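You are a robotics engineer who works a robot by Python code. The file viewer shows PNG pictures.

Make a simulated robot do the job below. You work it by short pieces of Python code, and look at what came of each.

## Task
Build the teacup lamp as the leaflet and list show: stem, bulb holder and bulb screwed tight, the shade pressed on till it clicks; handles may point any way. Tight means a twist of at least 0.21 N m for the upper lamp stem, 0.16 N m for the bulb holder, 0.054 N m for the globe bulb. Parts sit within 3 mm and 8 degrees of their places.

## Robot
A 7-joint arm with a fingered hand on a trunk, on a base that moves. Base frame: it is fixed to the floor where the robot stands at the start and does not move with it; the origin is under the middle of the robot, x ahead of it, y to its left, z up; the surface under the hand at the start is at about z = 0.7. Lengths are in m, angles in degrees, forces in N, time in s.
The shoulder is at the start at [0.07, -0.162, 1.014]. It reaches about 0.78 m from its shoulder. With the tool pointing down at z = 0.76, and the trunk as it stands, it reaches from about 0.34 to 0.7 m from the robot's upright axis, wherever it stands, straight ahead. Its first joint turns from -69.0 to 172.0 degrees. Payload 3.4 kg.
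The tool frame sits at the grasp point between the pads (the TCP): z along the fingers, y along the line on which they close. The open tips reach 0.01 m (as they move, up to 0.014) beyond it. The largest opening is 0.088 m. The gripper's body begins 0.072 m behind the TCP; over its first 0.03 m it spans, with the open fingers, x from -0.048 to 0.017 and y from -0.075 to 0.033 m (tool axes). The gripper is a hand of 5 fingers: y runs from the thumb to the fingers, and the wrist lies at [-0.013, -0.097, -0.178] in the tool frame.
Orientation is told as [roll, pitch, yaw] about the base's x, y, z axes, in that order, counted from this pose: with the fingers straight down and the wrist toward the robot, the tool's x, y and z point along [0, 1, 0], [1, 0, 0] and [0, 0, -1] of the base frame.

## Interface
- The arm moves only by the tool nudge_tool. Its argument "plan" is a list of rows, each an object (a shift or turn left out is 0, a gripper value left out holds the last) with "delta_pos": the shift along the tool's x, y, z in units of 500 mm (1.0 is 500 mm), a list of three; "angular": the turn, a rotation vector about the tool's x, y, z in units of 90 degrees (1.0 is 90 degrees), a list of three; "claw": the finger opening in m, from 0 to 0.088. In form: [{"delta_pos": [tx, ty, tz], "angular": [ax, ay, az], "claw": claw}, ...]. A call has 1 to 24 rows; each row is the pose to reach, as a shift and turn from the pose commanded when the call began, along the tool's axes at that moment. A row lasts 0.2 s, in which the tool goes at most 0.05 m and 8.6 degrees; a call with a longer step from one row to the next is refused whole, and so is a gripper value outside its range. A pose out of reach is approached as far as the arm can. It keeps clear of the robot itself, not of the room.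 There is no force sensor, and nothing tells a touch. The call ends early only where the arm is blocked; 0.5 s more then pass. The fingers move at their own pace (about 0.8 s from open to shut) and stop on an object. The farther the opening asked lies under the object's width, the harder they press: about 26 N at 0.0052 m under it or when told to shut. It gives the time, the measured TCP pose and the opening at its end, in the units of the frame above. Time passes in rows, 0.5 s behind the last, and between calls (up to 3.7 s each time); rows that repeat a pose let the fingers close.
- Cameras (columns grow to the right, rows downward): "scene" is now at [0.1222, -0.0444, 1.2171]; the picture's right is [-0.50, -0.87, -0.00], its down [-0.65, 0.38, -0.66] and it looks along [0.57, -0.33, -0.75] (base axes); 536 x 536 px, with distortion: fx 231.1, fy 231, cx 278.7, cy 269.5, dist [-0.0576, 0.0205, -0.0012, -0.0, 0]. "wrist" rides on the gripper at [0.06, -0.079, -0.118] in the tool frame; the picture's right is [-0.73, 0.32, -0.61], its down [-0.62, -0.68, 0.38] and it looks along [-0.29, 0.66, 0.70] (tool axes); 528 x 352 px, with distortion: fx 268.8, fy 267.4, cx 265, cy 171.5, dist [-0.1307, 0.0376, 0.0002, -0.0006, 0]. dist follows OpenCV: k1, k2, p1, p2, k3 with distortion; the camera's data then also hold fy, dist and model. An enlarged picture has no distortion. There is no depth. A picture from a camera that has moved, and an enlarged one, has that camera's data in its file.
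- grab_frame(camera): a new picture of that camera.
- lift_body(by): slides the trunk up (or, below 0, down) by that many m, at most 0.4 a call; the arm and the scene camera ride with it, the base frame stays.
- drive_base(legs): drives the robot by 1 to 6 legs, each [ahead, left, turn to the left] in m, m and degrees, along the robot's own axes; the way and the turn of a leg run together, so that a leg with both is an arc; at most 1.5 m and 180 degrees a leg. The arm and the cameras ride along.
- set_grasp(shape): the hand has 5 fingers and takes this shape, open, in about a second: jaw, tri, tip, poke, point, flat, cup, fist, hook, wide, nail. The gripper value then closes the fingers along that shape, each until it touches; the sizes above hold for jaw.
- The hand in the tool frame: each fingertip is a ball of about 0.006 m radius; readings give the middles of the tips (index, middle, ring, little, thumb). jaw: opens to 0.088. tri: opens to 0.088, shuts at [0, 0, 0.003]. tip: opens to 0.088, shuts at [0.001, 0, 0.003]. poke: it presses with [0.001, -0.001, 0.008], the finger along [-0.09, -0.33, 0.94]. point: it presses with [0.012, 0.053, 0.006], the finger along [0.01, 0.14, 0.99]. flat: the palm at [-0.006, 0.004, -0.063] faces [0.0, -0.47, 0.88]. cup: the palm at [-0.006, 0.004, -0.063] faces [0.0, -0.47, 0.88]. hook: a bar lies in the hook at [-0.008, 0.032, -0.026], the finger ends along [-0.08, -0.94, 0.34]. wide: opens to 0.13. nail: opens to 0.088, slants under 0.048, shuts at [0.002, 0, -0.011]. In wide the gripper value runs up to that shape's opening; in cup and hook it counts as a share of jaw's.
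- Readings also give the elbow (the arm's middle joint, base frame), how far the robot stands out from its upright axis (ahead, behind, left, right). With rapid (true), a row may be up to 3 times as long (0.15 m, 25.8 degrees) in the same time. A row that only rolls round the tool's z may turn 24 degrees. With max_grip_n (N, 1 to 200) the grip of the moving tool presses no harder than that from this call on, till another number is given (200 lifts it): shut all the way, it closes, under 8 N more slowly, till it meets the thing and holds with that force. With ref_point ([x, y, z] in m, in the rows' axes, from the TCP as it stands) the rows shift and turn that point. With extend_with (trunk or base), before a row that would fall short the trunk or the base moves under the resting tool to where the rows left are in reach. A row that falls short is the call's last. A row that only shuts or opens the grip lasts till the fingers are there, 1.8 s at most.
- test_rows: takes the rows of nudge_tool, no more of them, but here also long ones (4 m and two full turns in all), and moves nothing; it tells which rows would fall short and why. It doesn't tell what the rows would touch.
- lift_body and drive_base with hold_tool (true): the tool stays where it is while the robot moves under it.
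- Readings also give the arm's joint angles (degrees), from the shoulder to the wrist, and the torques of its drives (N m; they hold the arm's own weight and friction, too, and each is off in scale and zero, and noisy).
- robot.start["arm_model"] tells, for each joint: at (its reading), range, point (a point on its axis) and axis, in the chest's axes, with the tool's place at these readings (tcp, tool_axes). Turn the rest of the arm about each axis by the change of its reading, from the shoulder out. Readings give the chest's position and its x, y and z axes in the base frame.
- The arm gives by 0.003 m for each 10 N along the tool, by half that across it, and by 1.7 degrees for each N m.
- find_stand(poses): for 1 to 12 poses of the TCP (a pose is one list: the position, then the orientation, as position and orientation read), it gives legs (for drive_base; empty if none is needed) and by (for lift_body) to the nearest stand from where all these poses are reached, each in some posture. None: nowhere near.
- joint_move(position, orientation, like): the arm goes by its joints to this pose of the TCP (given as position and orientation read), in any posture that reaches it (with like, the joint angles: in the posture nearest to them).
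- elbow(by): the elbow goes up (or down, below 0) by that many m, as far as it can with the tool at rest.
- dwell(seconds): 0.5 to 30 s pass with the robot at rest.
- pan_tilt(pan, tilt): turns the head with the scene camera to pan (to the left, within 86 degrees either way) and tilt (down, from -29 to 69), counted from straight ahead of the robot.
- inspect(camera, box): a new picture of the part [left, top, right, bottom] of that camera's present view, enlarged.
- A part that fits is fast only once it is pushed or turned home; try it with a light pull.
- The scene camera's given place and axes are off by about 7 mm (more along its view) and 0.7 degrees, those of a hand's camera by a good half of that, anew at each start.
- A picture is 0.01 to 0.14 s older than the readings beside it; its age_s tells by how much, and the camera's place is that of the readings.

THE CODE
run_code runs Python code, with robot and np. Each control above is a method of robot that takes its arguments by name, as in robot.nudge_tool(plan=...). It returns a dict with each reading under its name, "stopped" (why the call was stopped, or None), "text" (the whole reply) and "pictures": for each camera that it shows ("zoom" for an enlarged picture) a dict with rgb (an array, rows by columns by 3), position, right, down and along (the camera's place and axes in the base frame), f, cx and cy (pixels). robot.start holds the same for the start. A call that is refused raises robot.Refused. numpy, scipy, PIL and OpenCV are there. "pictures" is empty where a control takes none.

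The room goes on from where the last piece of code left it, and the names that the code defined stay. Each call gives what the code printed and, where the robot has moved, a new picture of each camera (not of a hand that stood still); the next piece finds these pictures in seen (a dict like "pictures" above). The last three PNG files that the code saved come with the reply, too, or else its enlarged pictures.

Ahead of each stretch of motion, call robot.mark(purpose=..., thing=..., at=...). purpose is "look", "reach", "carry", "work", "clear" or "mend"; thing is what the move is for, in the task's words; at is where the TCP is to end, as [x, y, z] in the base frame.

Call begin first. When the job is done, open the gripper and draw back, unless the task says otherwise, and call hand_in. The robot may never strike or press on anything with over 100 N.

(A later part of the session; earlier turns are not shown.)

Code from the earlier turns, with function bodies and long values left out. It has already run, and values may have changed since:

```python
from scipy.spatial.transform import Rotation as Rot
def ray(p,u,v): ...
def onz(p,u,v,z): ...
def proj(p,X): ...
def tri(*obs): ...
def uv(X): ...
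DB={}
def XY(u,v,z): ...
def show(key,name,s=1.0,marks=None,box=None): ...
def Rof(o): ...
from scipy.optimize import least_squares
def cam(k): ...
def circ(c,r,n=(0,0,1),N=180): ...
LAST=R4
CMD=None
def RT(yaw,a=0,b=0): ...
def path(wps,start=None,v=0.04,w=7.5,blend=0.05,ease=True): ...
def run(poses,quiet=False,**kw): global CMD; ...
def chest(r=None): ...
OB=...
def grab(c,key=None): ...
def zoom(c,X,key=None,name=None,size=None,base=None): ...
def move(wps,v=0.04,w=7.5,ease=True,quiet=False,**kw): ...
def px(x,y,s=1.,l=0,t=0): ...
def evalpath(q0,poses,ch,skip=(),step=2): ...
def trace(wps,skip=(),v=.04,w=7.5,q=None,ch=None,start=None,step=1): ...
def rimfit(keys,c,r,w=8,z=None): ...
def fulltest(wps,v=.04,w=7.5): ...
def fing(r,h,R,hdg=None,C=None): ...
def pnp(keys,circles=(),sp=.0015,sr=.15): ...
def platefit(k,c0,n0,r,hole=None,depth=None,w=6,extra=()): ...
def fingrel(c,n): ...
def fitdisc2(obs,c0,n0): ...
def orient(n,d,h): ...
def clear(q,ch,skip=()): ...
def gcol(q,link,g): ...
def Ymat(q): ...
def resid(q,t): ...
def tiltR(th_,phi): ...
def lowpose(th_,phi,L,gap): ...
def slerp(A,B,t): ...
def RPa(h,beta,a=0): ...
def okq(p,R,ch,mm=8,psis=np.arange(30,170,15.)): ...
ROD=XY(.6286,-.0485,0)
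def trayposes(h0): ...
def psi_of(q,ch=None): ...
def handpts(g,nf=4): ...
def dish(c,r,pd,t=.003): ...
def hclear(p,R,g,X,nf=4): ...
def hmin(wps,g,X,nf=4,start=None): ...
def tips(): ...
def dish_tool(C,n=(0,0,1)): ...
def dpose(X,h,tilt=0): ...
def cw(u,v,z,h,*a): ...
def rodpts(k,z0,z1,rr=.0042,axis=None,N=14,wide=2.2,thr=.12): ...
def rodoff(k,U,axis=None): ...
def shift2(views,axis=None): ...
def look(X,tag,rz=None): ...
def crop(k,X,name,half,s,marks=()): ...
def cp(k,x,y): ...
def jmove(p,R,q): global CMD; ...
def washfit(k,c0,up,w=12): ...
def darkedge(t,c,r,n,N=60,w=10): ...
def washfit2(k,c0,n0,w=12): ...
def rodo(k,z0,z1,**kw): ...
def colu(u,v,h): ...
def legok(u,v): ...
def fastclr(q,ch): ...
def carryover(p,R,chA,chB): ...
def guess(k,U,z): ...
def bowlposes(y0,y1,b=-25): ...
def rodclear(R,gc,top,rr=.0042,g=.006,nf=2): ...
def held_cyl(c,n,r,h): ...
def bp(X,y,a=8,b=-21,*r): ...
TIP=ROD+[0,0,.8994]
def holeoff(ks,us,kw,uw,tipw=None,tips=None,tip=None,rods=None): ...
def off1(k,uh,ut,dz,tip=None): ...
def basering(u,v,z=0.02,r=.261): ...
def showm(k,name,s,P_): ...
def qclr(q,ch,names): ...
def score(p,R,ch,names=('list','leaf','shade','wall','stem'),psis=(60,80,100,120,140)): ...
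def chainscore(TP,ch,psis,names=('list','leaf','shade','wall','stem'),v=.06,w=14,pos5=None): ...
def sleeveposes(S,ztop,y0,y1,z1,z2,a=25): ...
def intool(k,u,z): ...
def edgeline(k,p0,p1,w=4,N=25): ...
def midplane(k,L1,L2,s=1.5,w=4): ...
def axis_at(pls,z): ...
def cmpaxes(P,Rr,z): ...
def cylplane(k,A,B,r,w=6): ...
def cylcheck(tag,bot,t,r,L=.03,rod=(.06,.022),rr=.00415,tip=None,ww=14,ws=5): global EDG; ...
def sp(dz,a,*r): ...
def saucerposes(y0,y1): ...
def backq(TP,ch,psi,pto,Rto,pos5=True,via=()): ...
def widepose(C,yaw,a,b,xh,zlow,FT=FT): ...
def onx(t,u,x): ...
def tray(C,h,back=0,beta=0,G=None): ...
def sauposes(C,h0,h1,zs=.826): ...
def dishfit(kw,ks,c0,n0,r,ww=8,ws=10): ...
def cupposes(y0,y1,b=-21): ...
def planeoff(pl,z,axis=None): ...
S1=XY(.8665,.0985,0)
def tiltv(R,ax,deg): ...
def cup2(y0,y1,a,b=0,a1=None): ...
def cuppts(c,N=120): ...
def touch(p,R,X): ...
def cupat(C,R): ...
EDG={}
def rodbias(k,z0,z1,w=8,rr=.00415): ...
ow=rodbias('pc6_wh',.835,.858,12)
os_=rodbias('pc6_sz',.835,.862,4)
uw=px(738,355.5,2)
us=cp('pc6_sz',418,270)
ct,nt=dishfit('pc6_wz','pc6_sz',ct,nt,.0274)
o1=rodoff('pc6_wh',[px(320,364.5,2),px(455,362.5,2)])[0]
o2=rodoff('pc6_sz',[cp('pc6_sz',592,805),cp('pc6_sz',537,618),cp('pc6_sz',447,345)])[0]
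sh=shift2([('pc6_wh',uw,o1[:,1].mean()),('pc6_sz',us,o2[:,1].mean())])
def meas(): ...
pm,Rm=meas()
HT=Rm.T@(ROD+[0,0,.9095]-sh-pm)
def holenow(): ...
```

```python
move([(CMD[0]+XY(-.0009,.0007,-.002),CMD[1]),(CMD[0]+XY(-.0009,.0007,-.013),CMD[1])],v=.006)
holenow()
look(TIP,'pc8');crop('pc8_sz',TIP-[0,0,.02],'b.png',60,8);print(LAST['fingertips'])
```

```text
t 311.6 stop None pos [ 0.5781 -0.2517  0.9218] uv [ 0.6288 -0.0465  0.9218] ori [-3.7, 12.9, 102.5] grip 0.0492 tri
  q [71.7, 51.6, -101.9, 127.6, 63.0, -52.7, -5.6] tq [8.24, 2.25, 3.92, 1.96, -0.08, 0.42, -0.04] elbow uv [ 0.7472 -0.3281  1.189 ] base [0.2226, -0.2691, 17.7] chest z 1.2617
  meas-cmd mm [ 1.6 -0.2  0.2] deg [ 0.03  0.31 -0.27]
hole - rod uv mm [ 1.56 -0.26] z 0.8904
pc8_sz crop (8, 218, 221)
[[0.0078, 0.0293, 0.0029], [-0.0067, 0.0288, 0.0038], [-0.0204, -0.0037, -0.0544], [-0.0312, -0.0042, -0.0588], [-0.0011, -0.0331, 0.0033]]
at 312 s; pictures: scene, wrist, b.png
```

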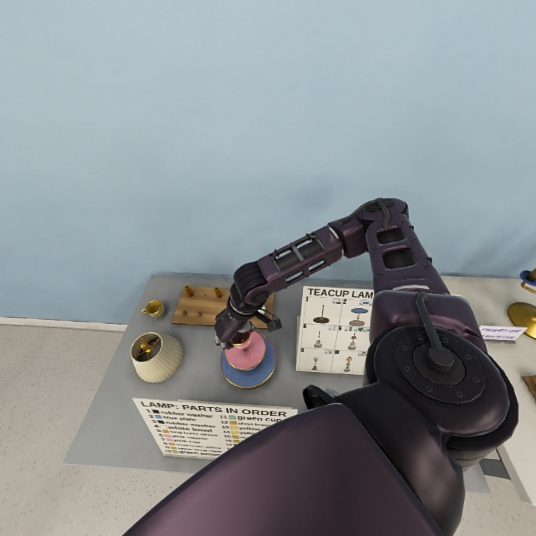

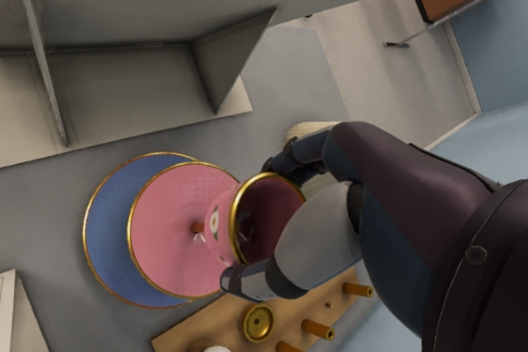

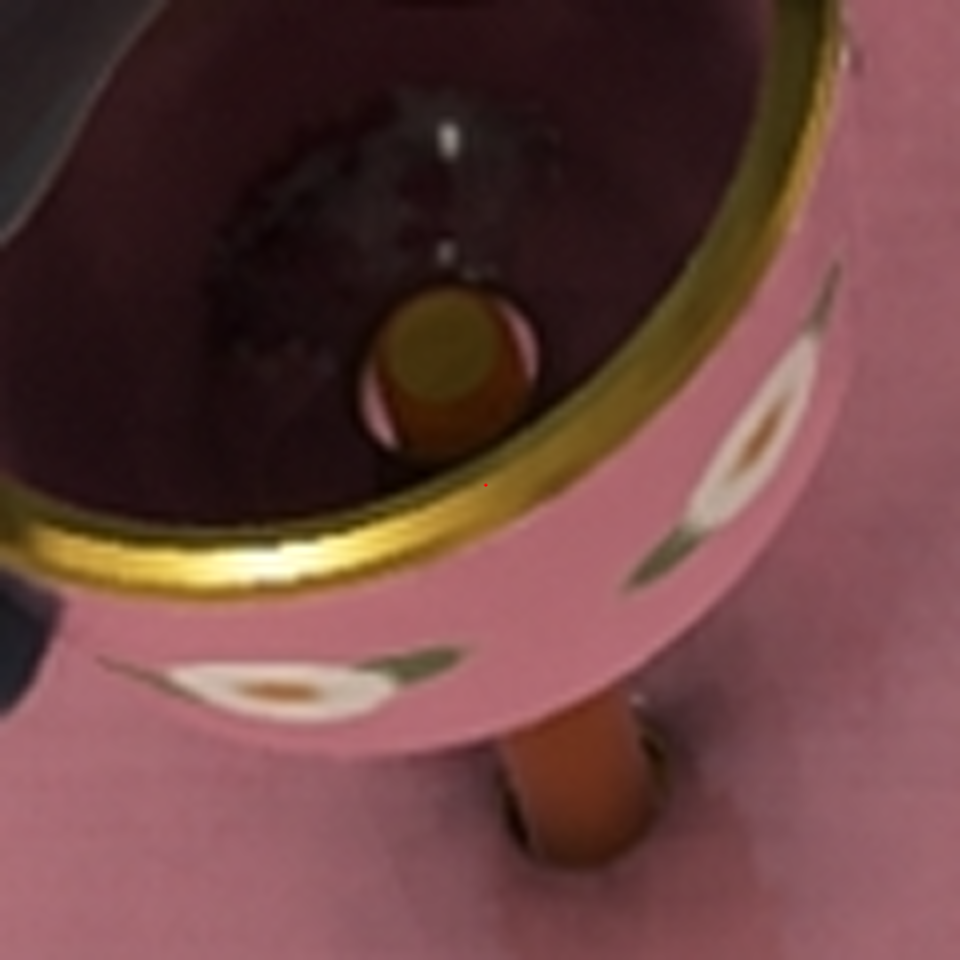

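```python
move([(CMD[0]+XY(-.0015,.0002,-.01),CMD[1]),(CMD[0]+XY(-.0018,.0002,-.059),CMD[1])],v=.015)
holenow()
look(ROD+[0,0,.87],'pc9');zoom('wrist',CMD[0],'pc9_wz',base=DB['pc9_w'],size=220)
ct,nt=dishfit('pc9_wz','pc9_sz',ct,meas()[1].T@[0,0,1.],.0274)
```

```text
t 313.3 stop None pos [ 0.5755 -0.25    0.8619] uv [ 0.6258 -0.0457  0.8619] ori [-3.7, 12.9, 102.5] grip 0.0479 tri
  q [63.9, 48.5, -103.9, 120.1, 55.7, -47.3, -6.5] tq [8.04, 1.46, 3.77, 1.99, -0.02, 0.46, 0.0] elbow uv [ 0.7446 -0.3157  1.1573] base [0.2226, -0.2691, 17.7] chest z 1.2617
  meas-cmd mm [ 0.6  0.8 -0.7] deg [ 0.03  0.31 -0.27]
hole - rod uv mm [-1.46  0.48] z 0.8305
dish [ 0.629  -0.0444  0.8762] normal uv [0.019 0.099 0.995] [14, 32] 0.00029 tool [-0.0043 -0.0038 -0.0136] [-0.132 -0.149 -0.98 ]
at 313 s; pictures: scene, wrist, a.png, b.png
```

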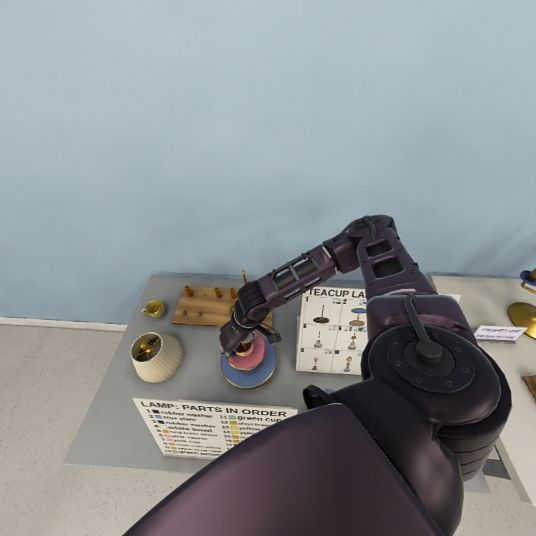

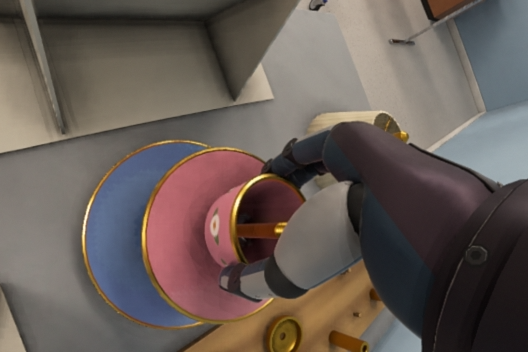

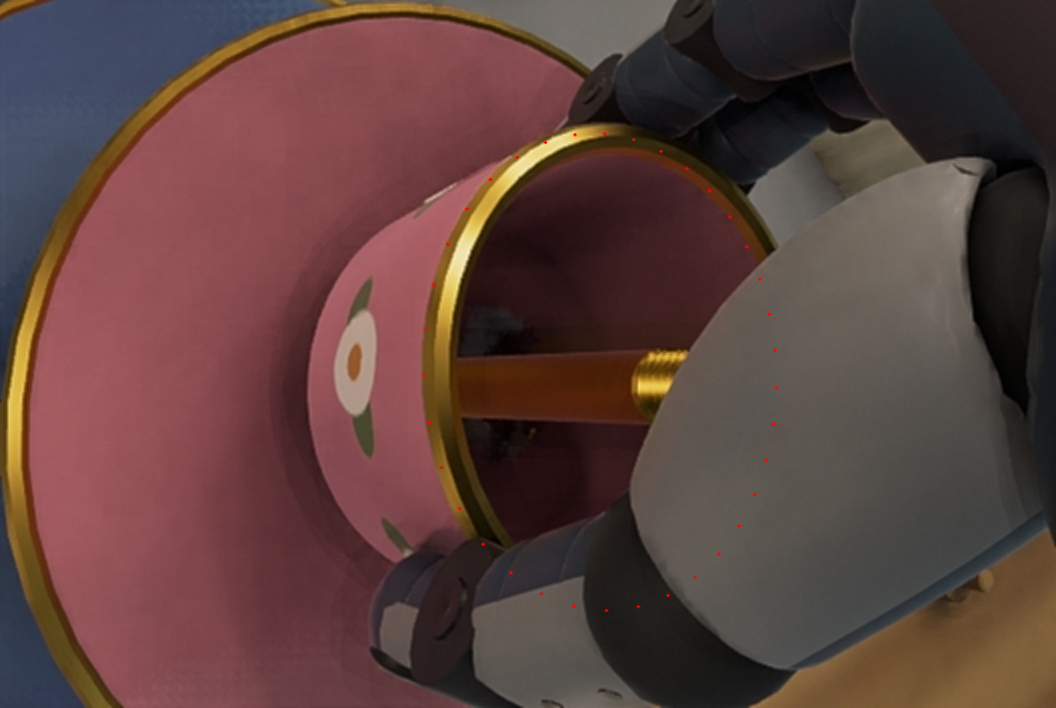

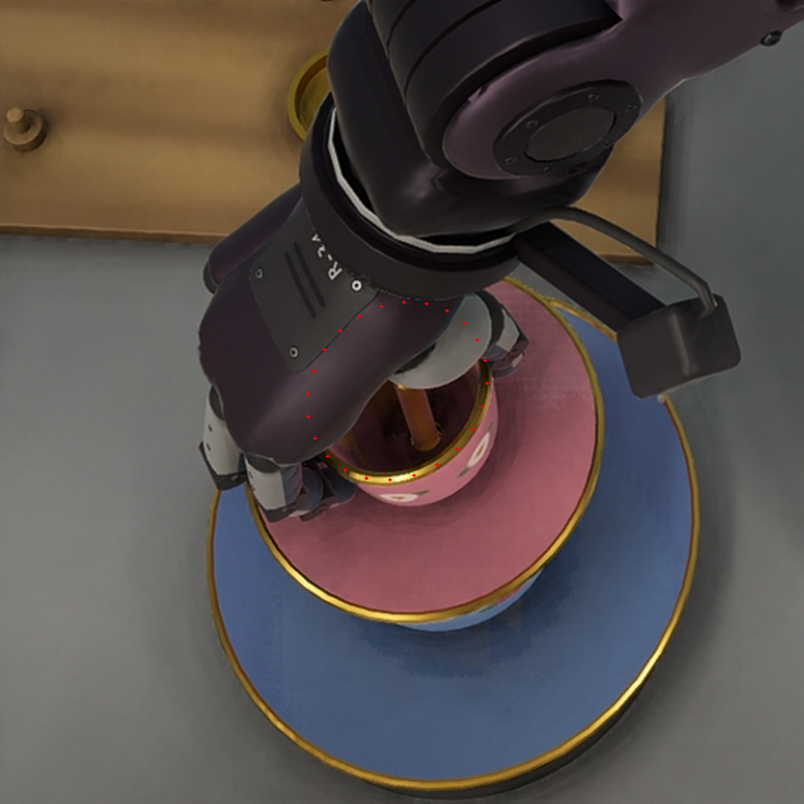

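```python
HELD=None
OB['pcup']=np.vstack([circ(ROD+[0,0,.875],.029,N=32),circ(ROD+[0,0,.855],.026,N=24)])
robot.mark(purpose='clear',thing='pink cup',at=[float(x) for x in CMD[0]+[0,0,.07]])
run([(CMD[0],CMD[1],.072)],max_grip_n=200)
move([(CMD[0]+[0,0,.07],CMD[1],.072)],v=.03)
look(ROD+[0,0,.87],'pc10');zoom('wrist',ROD+[0,0,.86],'pc10_wz',base=DB['pc10_w'],size=200)
_=dishfit('pc10_wz','pc10_sz',*dish_tool(ROD+[0,0,.875]),.0274)
Rs=RT(35,0,0);gs=S1+[0,0,.756]
wp=[(XY(.74,.03,.93),slerp(CMD[1],Rs,.5),.036),(gs+[0,0,.08],Rs,.036),(gs+[0,0,.035],Rs,.036)]
Q=trace(wp+[(gs,Rs)],step=2)
```

```text
t 314.7 stop None pos [ 0.5756 -0.2496  0.8618] uv [ 0.6257 -0.0453  0.8618] ori [-3.7, 12.9, 102.5] grip 0.0746 tri
  q [63.9, 48.5, -103.9, 120.0, 55.6, -47.3, -6.5] tq [8.42, 2.16, 3.67, 2.13, 0.07, 0.35, -0.03] elbow uv [ 0.7446 -0.3157  1.1573] base [0.2226, -0.2691, 17.7] chest z 1.2617
  meas-cmd mm [ 0.7  1.2 -0.8] deg [ 0.03  0.31 -0.27]
t 316.1 stop None pos [ 0.576  -0.2502  0.9327] uv [ 0.6263 -0.0458  0.9327] ori [-3.7, 12.9, 102.5] grip 0.0742 tri
  q [72.6, 51.5, -101.3, 128.7, 63.7, -53.7, -4.7] tq [8.49, 1.3, 3.78, 1.44, 0.13, 0.27, -0.04] elbow uv [ 0.7499 -0.3272  1.1915] base [0.2226, -0.2691, 17.7] chest z 1.2636
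  meas-cmd mm [1.1 0.6 0.1] deg [ 0.03  0.31 -0.27]
dish [ 0.6301 -0.0488  0.8725] normal uv [-0.013  0.006  1.   ] [12, 90] 0.00016 tool [0.0022 0.009  0.0597] [-0.055 -0.211 -0.976]
[ 0.645 -0.034  0.932] [  72.   52. -100.  126.   62.  -53.    0.] [(0.041, 'lamp', 'tips'), (0.041, 'pcup', 'tips')]
[ 0.683 -0.008  0.931] [ 70.  51. -96. 120.  58. -52.  12.] [(0.06, 'lamp', 'tips'), (0.062, 'pcup', 'tips')]
[0.721 0.017 0.93 ] [ 69.  48. -93. 113.  53. -52.  24.] [(0.079, 'pcup', 'tips'), (0.086, 'lamp', 'tips')]
[0.761 0.042 0.914] [ 65.  44. -90. 104.  46. -52.  36.] [(0.1, 'pcup', 'tips'), (0.1, 'psau', 'tips')]
[0.804 0.065 0.883] [ 61.  38. -87.  90.  39. -51.  47.] [(0.09, 'stem', 'tips'), (0.104, 'leaf', 'fore')]
[0.846 0.087 0.851] [ 58.  30. -83.  73.  34. -49.  56.] [(0.071, 'stem', 'tips'), (0.075, 'sl', 'tips')]
[0.866 0.098 0.795] [ 54.  19. -83.  51.  32. -40.  58.] [(0.035, 'sl', 'tips'), (0.047, 'stem', 'wrist')]
[0.866 0.098 0.756] [ 52.  12. -83.  35.  34. -30.  54.] [(0.026, 'sl', 'tips'), (0.038, 'stem', 'wrist')]
at 316 s; pictures: scene, wrist, a.png, b.png
```

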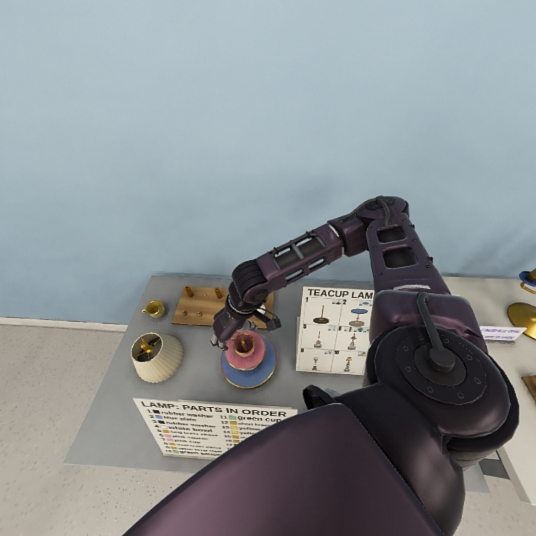

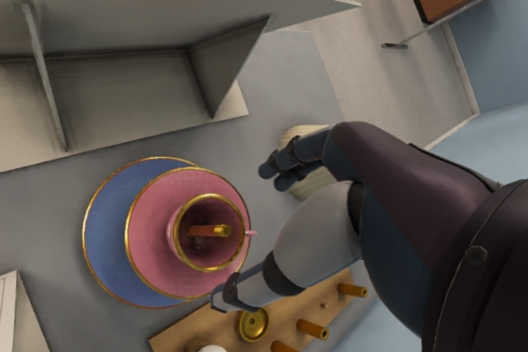

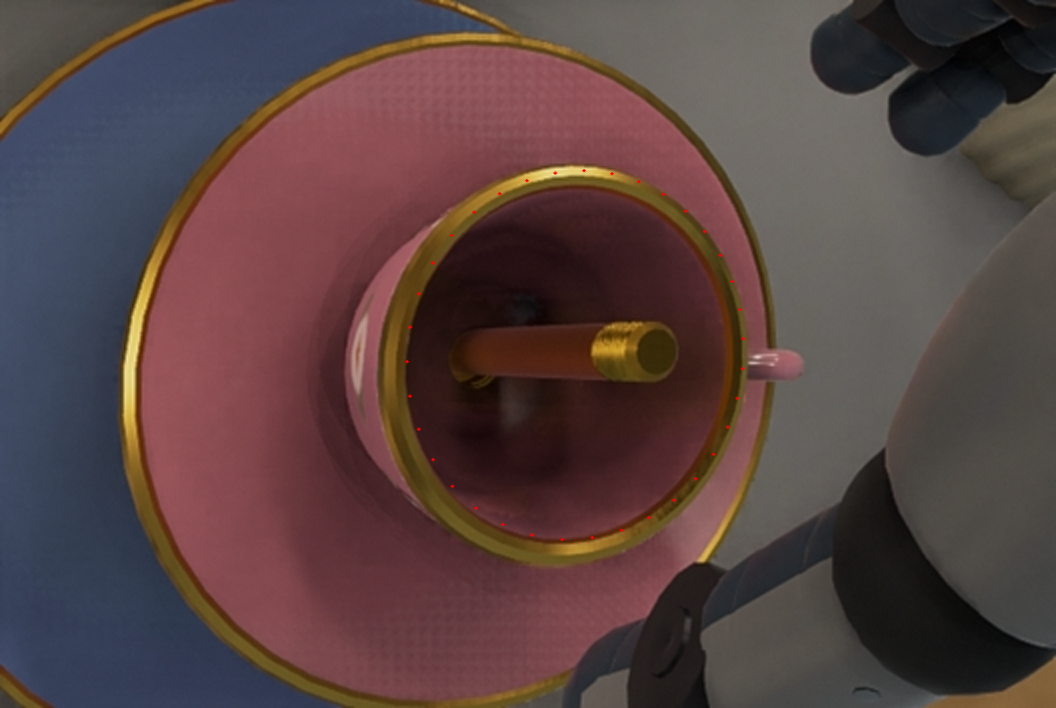

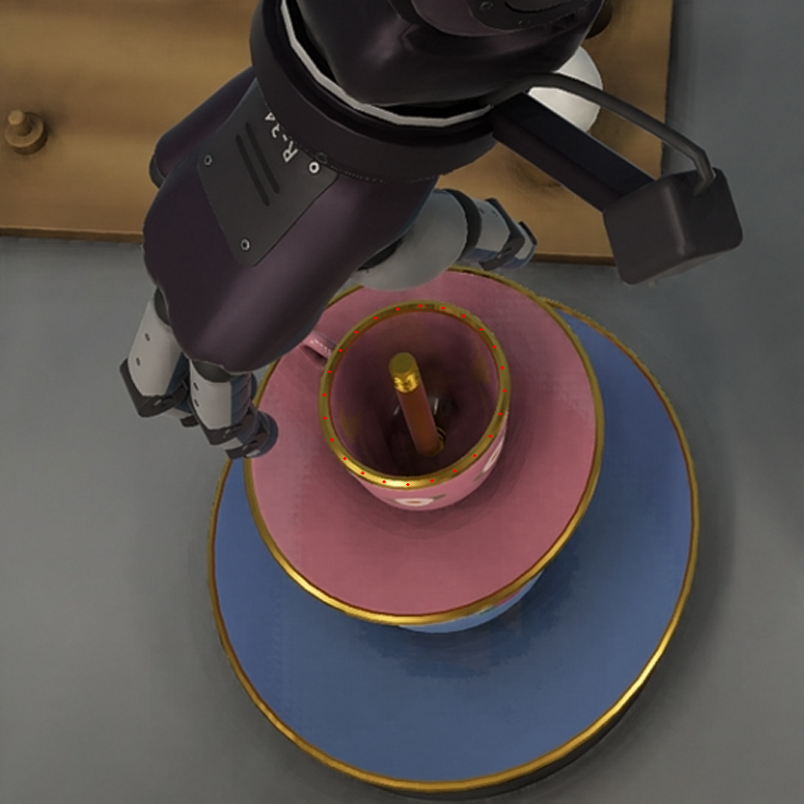

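```python
robot.mark(purpose='reach',thing='short brass sleeve',at=[float(x) for x in gs])
move(wp)
look(S1+[0,0,.755],'s1')
mk=np.vstack([circ(S1+[0,0,.766],.0095,N=16),circ(S1+[0,0,.71],.0095,N=16)])
zoom('wrist',S1+[0,0,.75],'s1_wz',base=DB['s1_w'],size=130)
show('s1_wz','a.png',2,marks=proj(cam('s1_wz'),mk));crop('s1_sz',S1+[0,0,.745],'b.png',100,5,marks=proj(cam('s1_sz'),mk));print(LAST['fingertips'])
```

```text
t 319.4 stop None pos [ 0.8524 -0.193   0.7921] uv [0.8683 0.0996 0.7921] ori [0.4, 0.0, 15.5] grip 0.0365 tri
  q [53.8, 18.8, -81.7, 50.0, 31.1, -39.2, 58.0] tq [12.27, 0.41, 2.92, 1.48, -0.29, 0.3, 0.03] elbow uv [ 0.6933 -0.1793  1.088 ] base [0.2226, -0.2691, 17.7] chest z 1.2629
  meas-cmd mm [2.  0.4 1.1] deg [ 0.39  0.11 -0.2 ]
s1_sz crop (5, 176, 175)
[[0.0073, 0.0236, 0.003], [-0.0079, 0.0246, 0.003], [-0.0205, -0.0056, -0.0453], [-0.0304, -0.0069, -0.0525], [0.0012, -0.0251, 0.0023]]
at 319 s; pictures: scene, wrist, a.png, b.png
```

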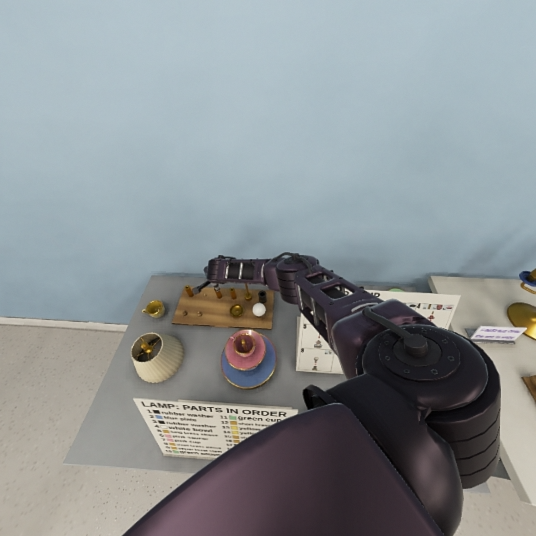

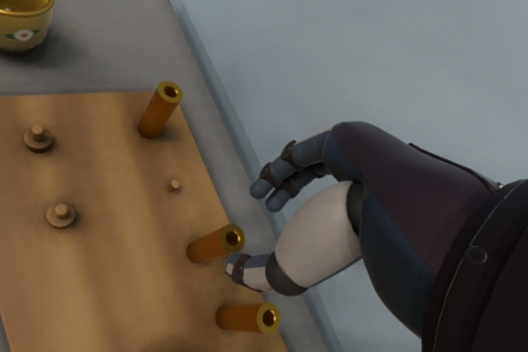

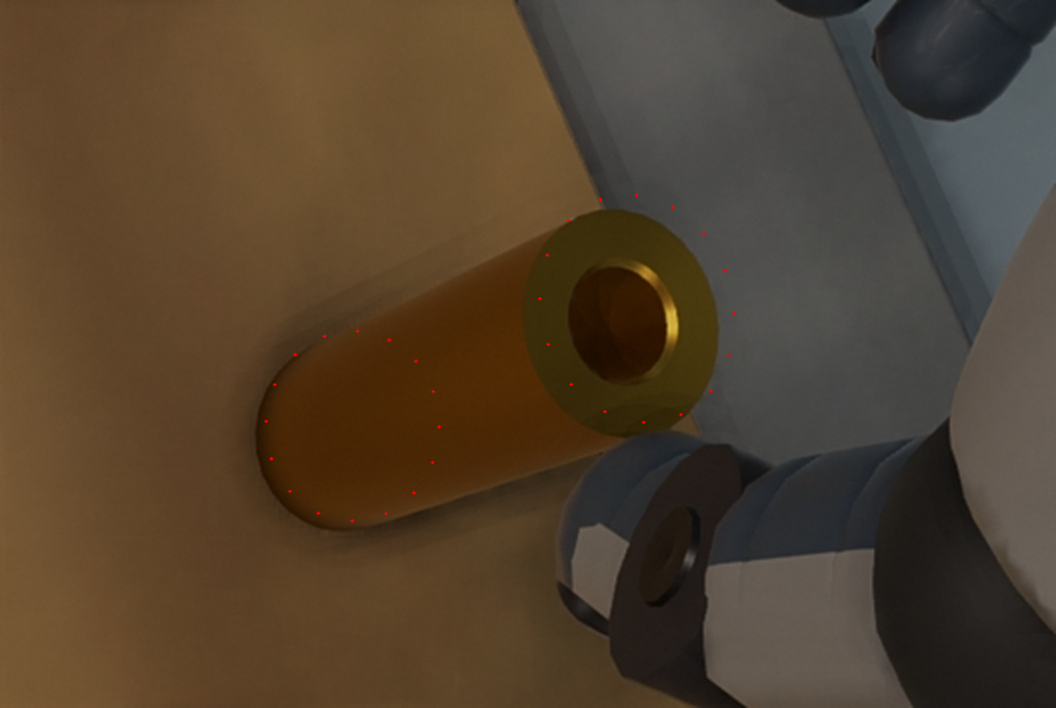

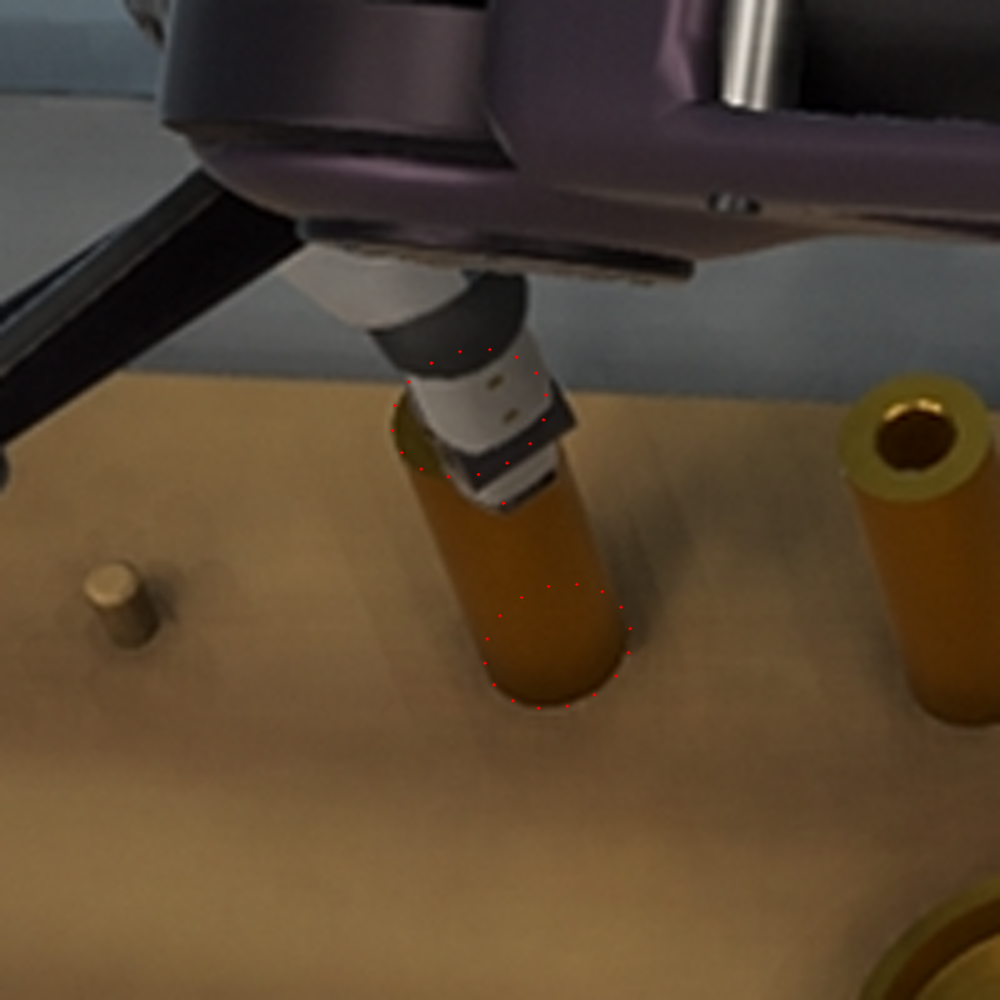

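```python
c_=onz(cam('s1_wz'),*px(622,322,2),.766);print(uv(c_));c_=(c_*[1,1,0]*2+S1)/3
pm,Rm=meas()
g_=c_+[0,0,.758]-XY(.001,.0005,0)
move([(g_,Rs,.036)],v=.02)
print('off',((meas()[0]-c_)*1000).round(1))
if np.linalg.norm((meas()[0]-c_)[:2])<.003:
    run([(CMD[0],Rs,0.0)]*2,max_grip_n=7);print(LAST['fingertips'])
    grab('wrist','s2_w');zoom('wrist',S1+[0,0,.745],'s2_wz',base=DB['s2_w'],size=130);show('s2_wz','a.png',2)
```

```text
[0.8643 0.0979 0.766 ]
t 321.2 stop None pos [ 0.8485 -0.1926  0.7583] uv [0.8645 0.0987 0.7583] ori [0.3, -0.1, 15.5] grip 0.0365 tri
  q [51.4, 13.4, -81.5, 38.0, 31.3, -31.9, 55.5] tq [12.03, 0.96, 2.28, 1.34, -0.26, 0.21, 0.03] elbow uv [ 0.6733 -0.1567  1.0778] base [0.2226, -0.2691, 17.7] chest z 1.2629
  meas-cmd mm [0.8 0.8 0.3] deg [ 0.32 -0.02 -0.2 ]
off [ -0.3   0.7 758.3]
t 323.0 stop None pos [ 0.8485 -0.1928  0.7585] uv [0.8645 0.0985 0.7585] ori [0.3, -0.1, 15.5] grip 0.0144 tri
  q [51.4, 13.5, -81.5, 38.2, 31.3, -32.0, 55.5] tq [12.63, 0.82, 2.28, 1.26, -0.18, 0.31, -0.01] elbow uv [ 0.6767 -0.1581  1.0781] base [0.2226, -0.2691, 17.7] chest z 1.2629
  meas-cmd mm [0.8 0.6 0.5] deg [ 0.32 -0.02 -0.2 ]
[[0.0076, 0.0097, 0.0024], [-0.0069, 0.0111, 0.0036], [-0.0208, -0.0067, -0.0484], [-0.0301, -0.0073, -0.0539], [-0.0004, -0.0156, 0.0018]]
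at 323 s; pictures: scene, wrist, a.png
```

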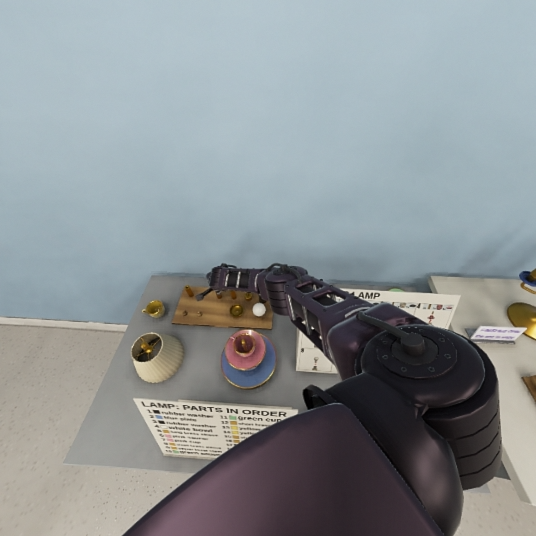

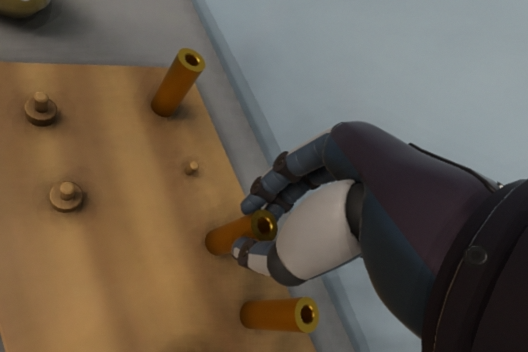

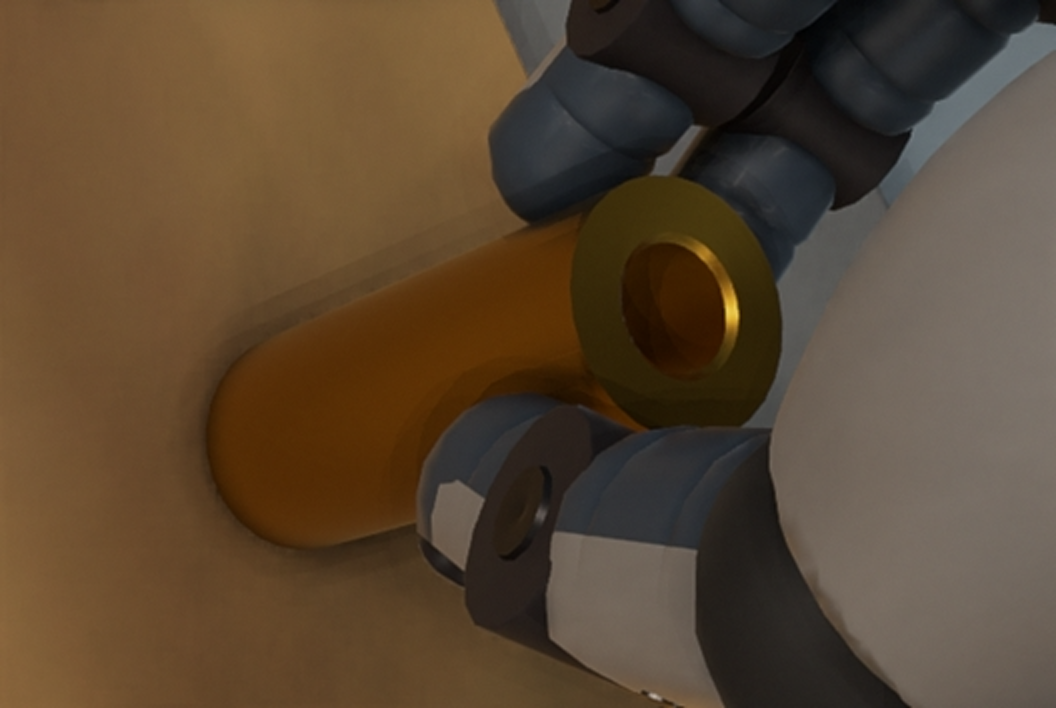

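```python
pm,Rm=meas();top_t=Rm.T@(onz(cam('s2_wz'),*px(678,305,2),.766)-pm);print(top_t)
HELD=held_cyl(top_t,np.array([0,0,-1.]),.0095,.056)
R1=RT(125,0,0);tg=ROD+[0,0,.957]-R1@(top_t*[1,1,0])
wp=[(CMD[0]+[0,0,.03],Rs,None,.015),(CMD[0]+[0,0,.06],Rs),(XY(.76,.035,.94),RT(75)),(tg+[0,0,.008],RT(120)),(tg,R1)]
Q,mg,w,e=evalpath(LAST['joint angles'],path(wp+[(ROD+[0,0,.881],R1)]),chest(),skip=('sl','lamp','pcup'));print(mg,w,Q[-1].round())
Q=trace(wp,step=3,skip=('sl',))
robot.mark(purpose='carry',thing='short brass sleeve',at=[float(x) for x in ROD+[0,0,.881]])
if mg>8 and w[0]>.015:
    move(wp)
    look(TIP+[0,0,.005],'s3');zoom('wrist',TIP+[0,0,.015],'s3_wz',base=DB['s3_w'],size=130)
    show('s3_wz','a.png',2);crop('s3_sz',TIP,'b.png',100,5)
```

```text
[-0.0001 -0.0009 -0.0075]
17 (0.023, 'psau', 'held') [  63.   56. -101.  117.   80.  -35.  -33.]
[0.864 0.098 0.773] [ 52.  17. -81.  45.  31. -36.  57.] [(0.04, 'stem', 'wrist'), (0.071, 'wall', 'palm2')]
[0.841 0.084 0.845] [ 56.  31. -82.  74.  33. -47.  55.] [(0.068, 'stem', 'palm2'), (0.081, 'leaf', 'fore')]
[0.783 0.049 0.913] [ 63.  45. -86. 100.  46. -46.  38.] [(0.1, 'stem', 'held'), (0.114, 'leaf', 'fore')]
[0.722 0.011 0.947] [ 68.  55. -91. 115.  61. -42.  16.] [(0.079, 'pcup', 'held'), (0.079, 'psau', 'held')]
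[ 0.657 -0.03   0.96 ] [ 71.  60. -95. 125.  74. -41.  -9.] [(0.025, 'lamp', 'held'), (0.036, 'pcup', 'held')]
[ 0.628 -0.048  0.957] [ 72.  60. -97. 127.  85. -43. -27.] [(0.009, 'lamp', 'held'), (0.041, 'pcup', 'held')]
t 327.1 stop None pos [ 0.5789 -0.2522  0.9578] uv [ 0.6297 -0.0467  0.9578] ori [-0.1, -0.2, 105.4] grip 0.0115 tri
  q [72.7, 59.6, -98.2, 126.4, 84.8, -42.5, -26.4] tq [7.46, 1.31, 4.13, 1.63, 0.2, 0.49, 0.04] elbow uv [ 0.7414 -0.3689  1.2061] base [0.2226, -0.2691, 17.7] chest z 1.2624
  meas-cmd mm [2.  0.5 0.8] deg [ 0.22 -0.04 -0.3 ]
s3_sz crop (5, 172, 171)
at 327 s; pictures: scene, wrist, a.png, b.png
```

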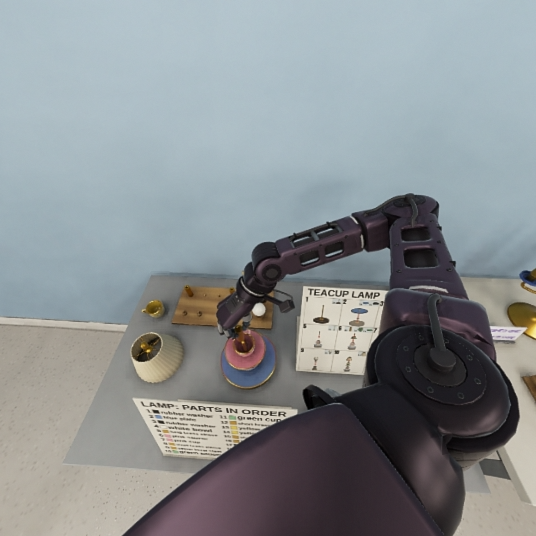

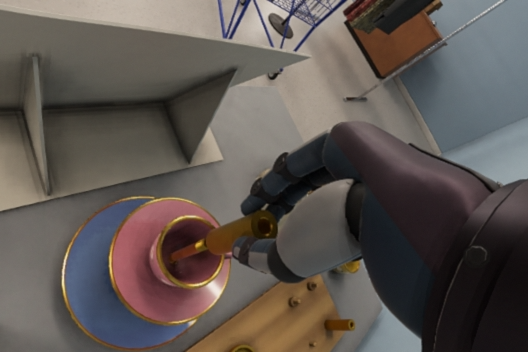

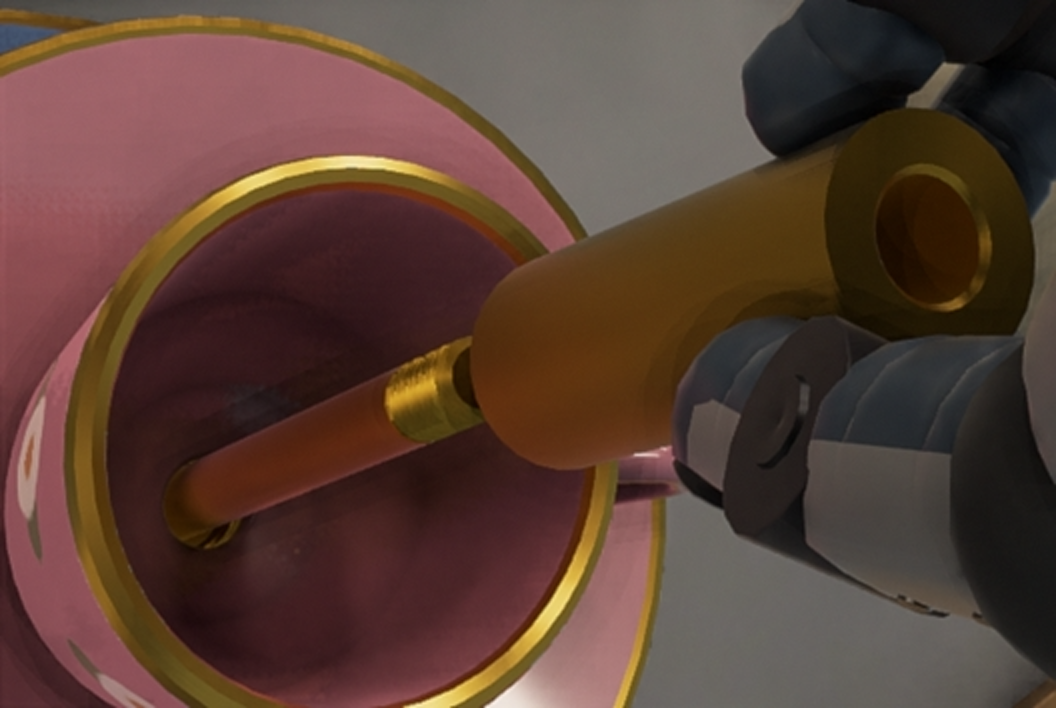

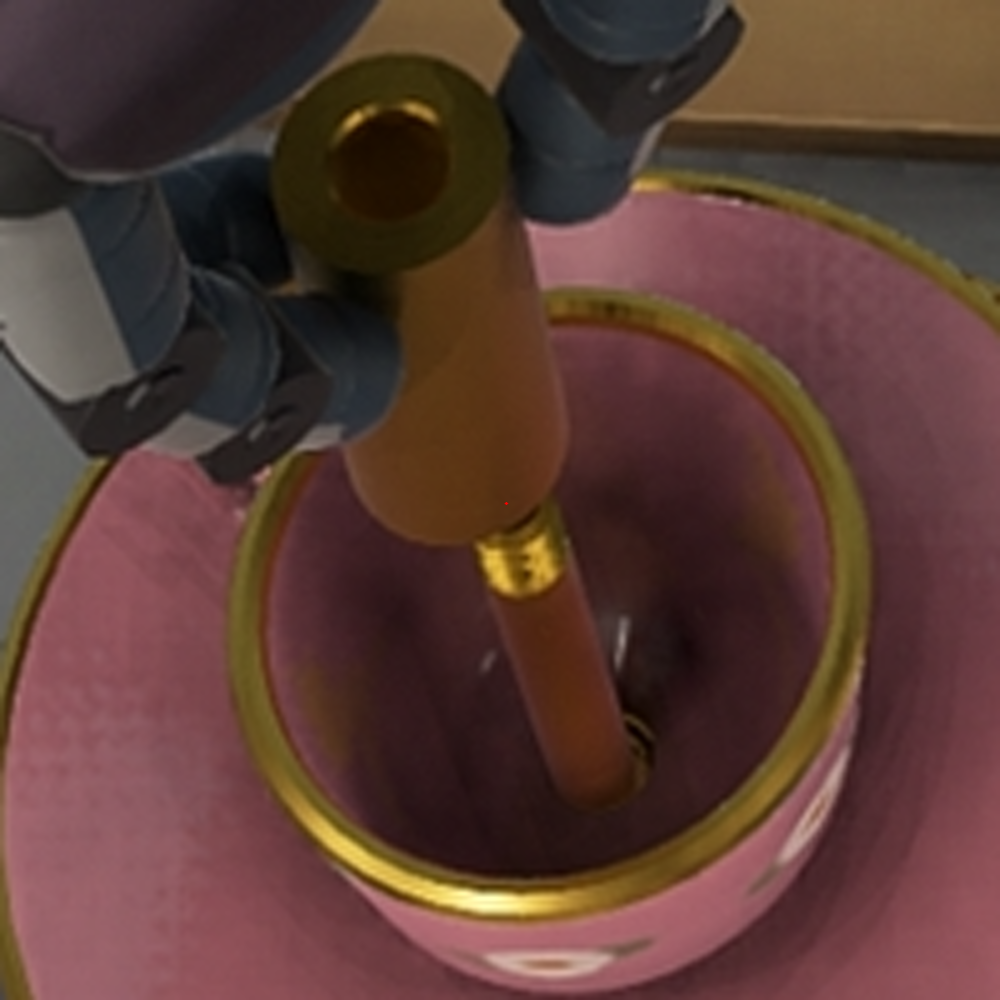

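```python
def plane2(k,L1,L2,conv,w=2.5,refine=(True,True)):
    q=cam(k);ns=[]
    for L,rf in zip((L1,L2),refine):
        a,b=conv(*L[0]),conv(*L[1])
        if rf: a,b=edgeline(k,a,b,w)
        else: EDG.setdefault(k,[]).extend([a,b])
        n=np.cross(ray(q,*a)[1],ray(q,*b)[1]);ns.append(n/np.linalg.norm(n))
    if ns[0]@ns[1]<0: ns[1]=-ns[1]
    n=ns[0]+ns[1];return np.array(q['position']),n/np.linalg.norm(n)
EDG={}
cw=lambda x,y:px(x,y,2);cs=lambda x,y:cp('s3_sz',x,y)
Rr=[plane2('s3_wz',((210,455),(440,346)),((250,515),(470,428)),cw),plane2('s3_sz',((492,600),(553,780)),((572,570),(628,755)),cs,1.5)]
print('rod',uv(axis_at(Rr,.90)),uv(axis_at(Rr,.84)))
def silfit(obs,bot,top,r,L=None):
    """obs: (key, pixels on the side outline, pixels on the bottom rim, pixels on the top rim)"""
    def res(x):
        b,t=x[:3],x[3:];n=(t-b)/np.linalg.norm(t-b);o=[]
        for k,Sd,B,T in obs:
            q=cam(k)
            for u in Sd:
                p,d=ray(q,*u);m=np.cross(d,n);o.append(abs((p-b)@m)/np.linalg.norm(m)-r)
            for U,c in ((B,b),(T,t)):
                for u in U:
                    p,d=ray(q,*u);X=p+d*((c-p)@n)/(d@n);o.append((np.linalg.norm(X-c)-r)*.8)
        if L: o.append(3*(np.linalg.norm(t-b)-L))
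        return np.array(o)*1000
    f=least_squares(res,np.r_[bot,top],x_scale=.001);b,t=f.x[:3],f.x[3:]
    print('bot',uv(b).round(4),'top',uv(t).round(4),'L %.4f'%np.linalg.norm(t-b),'tilt deg',np.degrees(uv(t-b)[:2]/np.linalg.norm(t-b)).round(1),'rms %.2f'%np.sqrt(np.mean(f.fun**2)));return b,t
W=lambda L:[cw(*p) for p in L];S_=lambda L:[cs(*p) for p in L]
obs=[('s3_wz',W([(560,249),(660,207),(760,166),(610,462),(660,448)]),W([(490,293),(471,345),(480,405),(515,452),(555,469)]),W([(930,109),(850,136),(824,210),(850,292),(1000,150),(1035,240),(1020,325)])),
     ('s3_sz',S_([(530,250),(550,330),(565,395),(345,455)]),S_([(370,512),(410,538),(460,545),(530,515),(563,465)]),S_([(400,54),(320,80),(272,170),(300,245),(370,275),(470,235),(510,150),(475,80)]))]
b_,t_=silfit(obs,ROD+[0,0,.909],ROD+[0,0,.965],.0095)
rod_=axis_at(Rr,.8994);print('bottom - rod',(uv(b_-rod_)*1000).round(2))
show('s3_wz','a.png',2,marks=np.vstack([EDG['s3_wz'],proj(cam('s3_wz'),circ(b_,.0095,N=24))]));crop('s3_sz',TIP,'b.png',100,5,marks=np.vstack([EDG['s3_sz'],proj(cam('s3_sz'),circ(b_,.0095,N=24))]))
```

```text
rod [ 0.629 -0.048  0.9  ] [ 0.6289 -0.0483  0.84  ]
bot [ 0.6308 -0.045   0.9099] top [ 0.632  -0.0463  0.9657] L 0.0559 tilt deg [ 1.3 -1.3] rms 0.38
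bottom - rod [ 1.81  2.99 10.47]
s3_sz crop (5, 172, 171)
at 327 s; pictures: a.png, b.png
```

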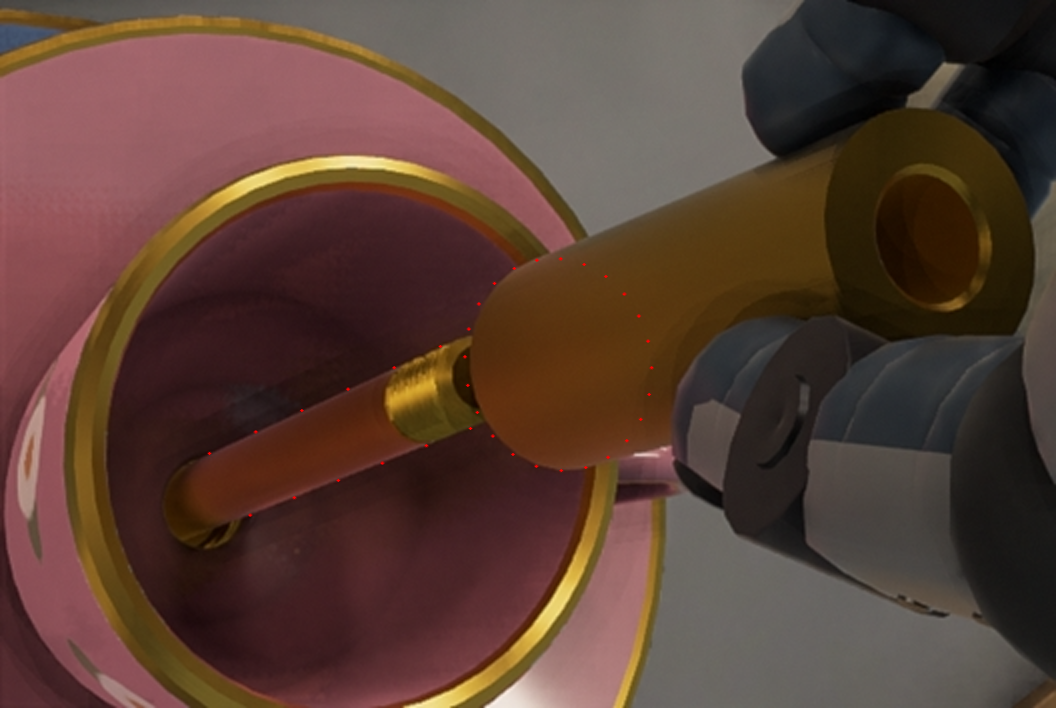

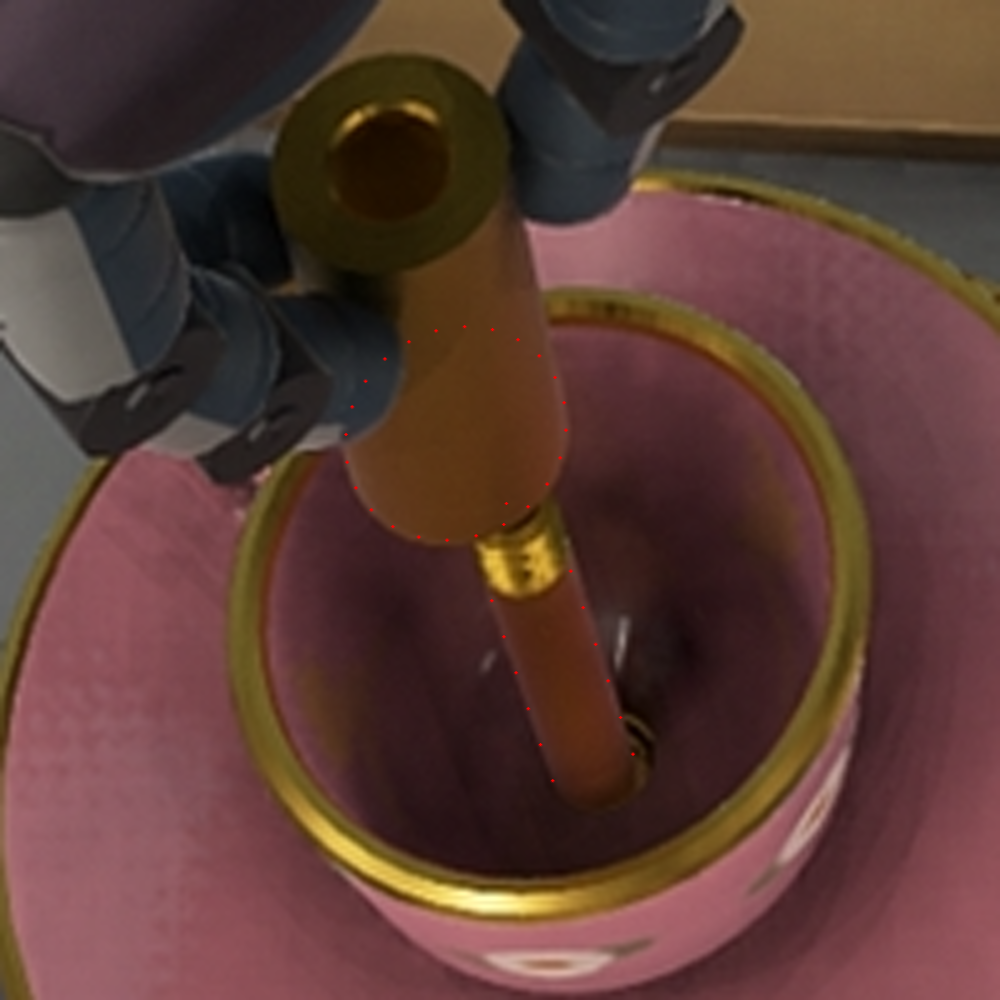

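```python
pm,Rm=meas();HT=Rm.T@(b_-(rod_-TIP)*[1,1,0]-pm);NT=Rm.T@(t_-b_)/np.linalg.norm(t_-b_)
def upright(R,nt):
    n=R@nt;ax=np.cross(n,[0,0,1.]);return Rot.from_rotvec(ax/np.linalg.norm(ax)*np.arcsin(np.linalg.norm(ax))).as_matrix()@R
R2m=upright(Rm,NT);R2=R2m@Rm.T@CMD[1]
p2=ROD+[0,0,.9017]-R2m@HT-np.array([.0014,.0003,0])
move([(p2+[0,0,.004],R2),(p2,R2)],v=.006)
holenow();print(np.degrees(uv(meas()[1]@NT)[:2]).round(1))
look(TIP+[0,0,.005],'s4');zoom('wrist',TIP+[0,0,.012],'s4_wz',base=DB['s4_w'],size=130)
def predshow(tag,r=.0095,L=.056,tip=None,bias=None):
    tip=TIP if tip is None else tip;pm,Rm=meas();b=pm+Rm@HT+(0 if bias is None else bias);n=Rm@NT;mk=np.vstack([circ(b,r,n,N=24),circ(b+L*n,r,n,N=24)])
    show(tag+'_wz','a.png',2,marks=proj(cam(tag+'_wz'),mk));crop(tag+'_sz',tip,'b.png',100,5,marks=proj(cam(tag+'_sz'),mk))
predshow('s4',bias=(rod_-TIP)*[1,1,0])
```

```text
t 328.1 stop None pos [ 0.5752 -0.2526  0.9505] uv [ 0.6264 -0.0483  0.9505] ori [0.0, 1.8, 105.5] grip 0.0114 tri
  q [72.3, 58.6, -98.8, 127.1, 81.0, -43.6, -23.0] tq [7.61, 1.45, 3.88, 1.71, 0.13, 0.54, 0.02] elbow uv [ 0.7418 -0.3625  1.2001] base [0.2226, -0.2691, 17.7] chest z 1.2624
  meas-cmd mm [1.  0.7 0.9] deg [-0.08  0.28 -0.2 ]
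hole - rod uv mm [-0.67 -0.03] z 0.9026
[0.2 0.4]
s4_sz crop (5, 172, 171)
at 328 s; pictures: scene, wrist, a.png, b.png
```

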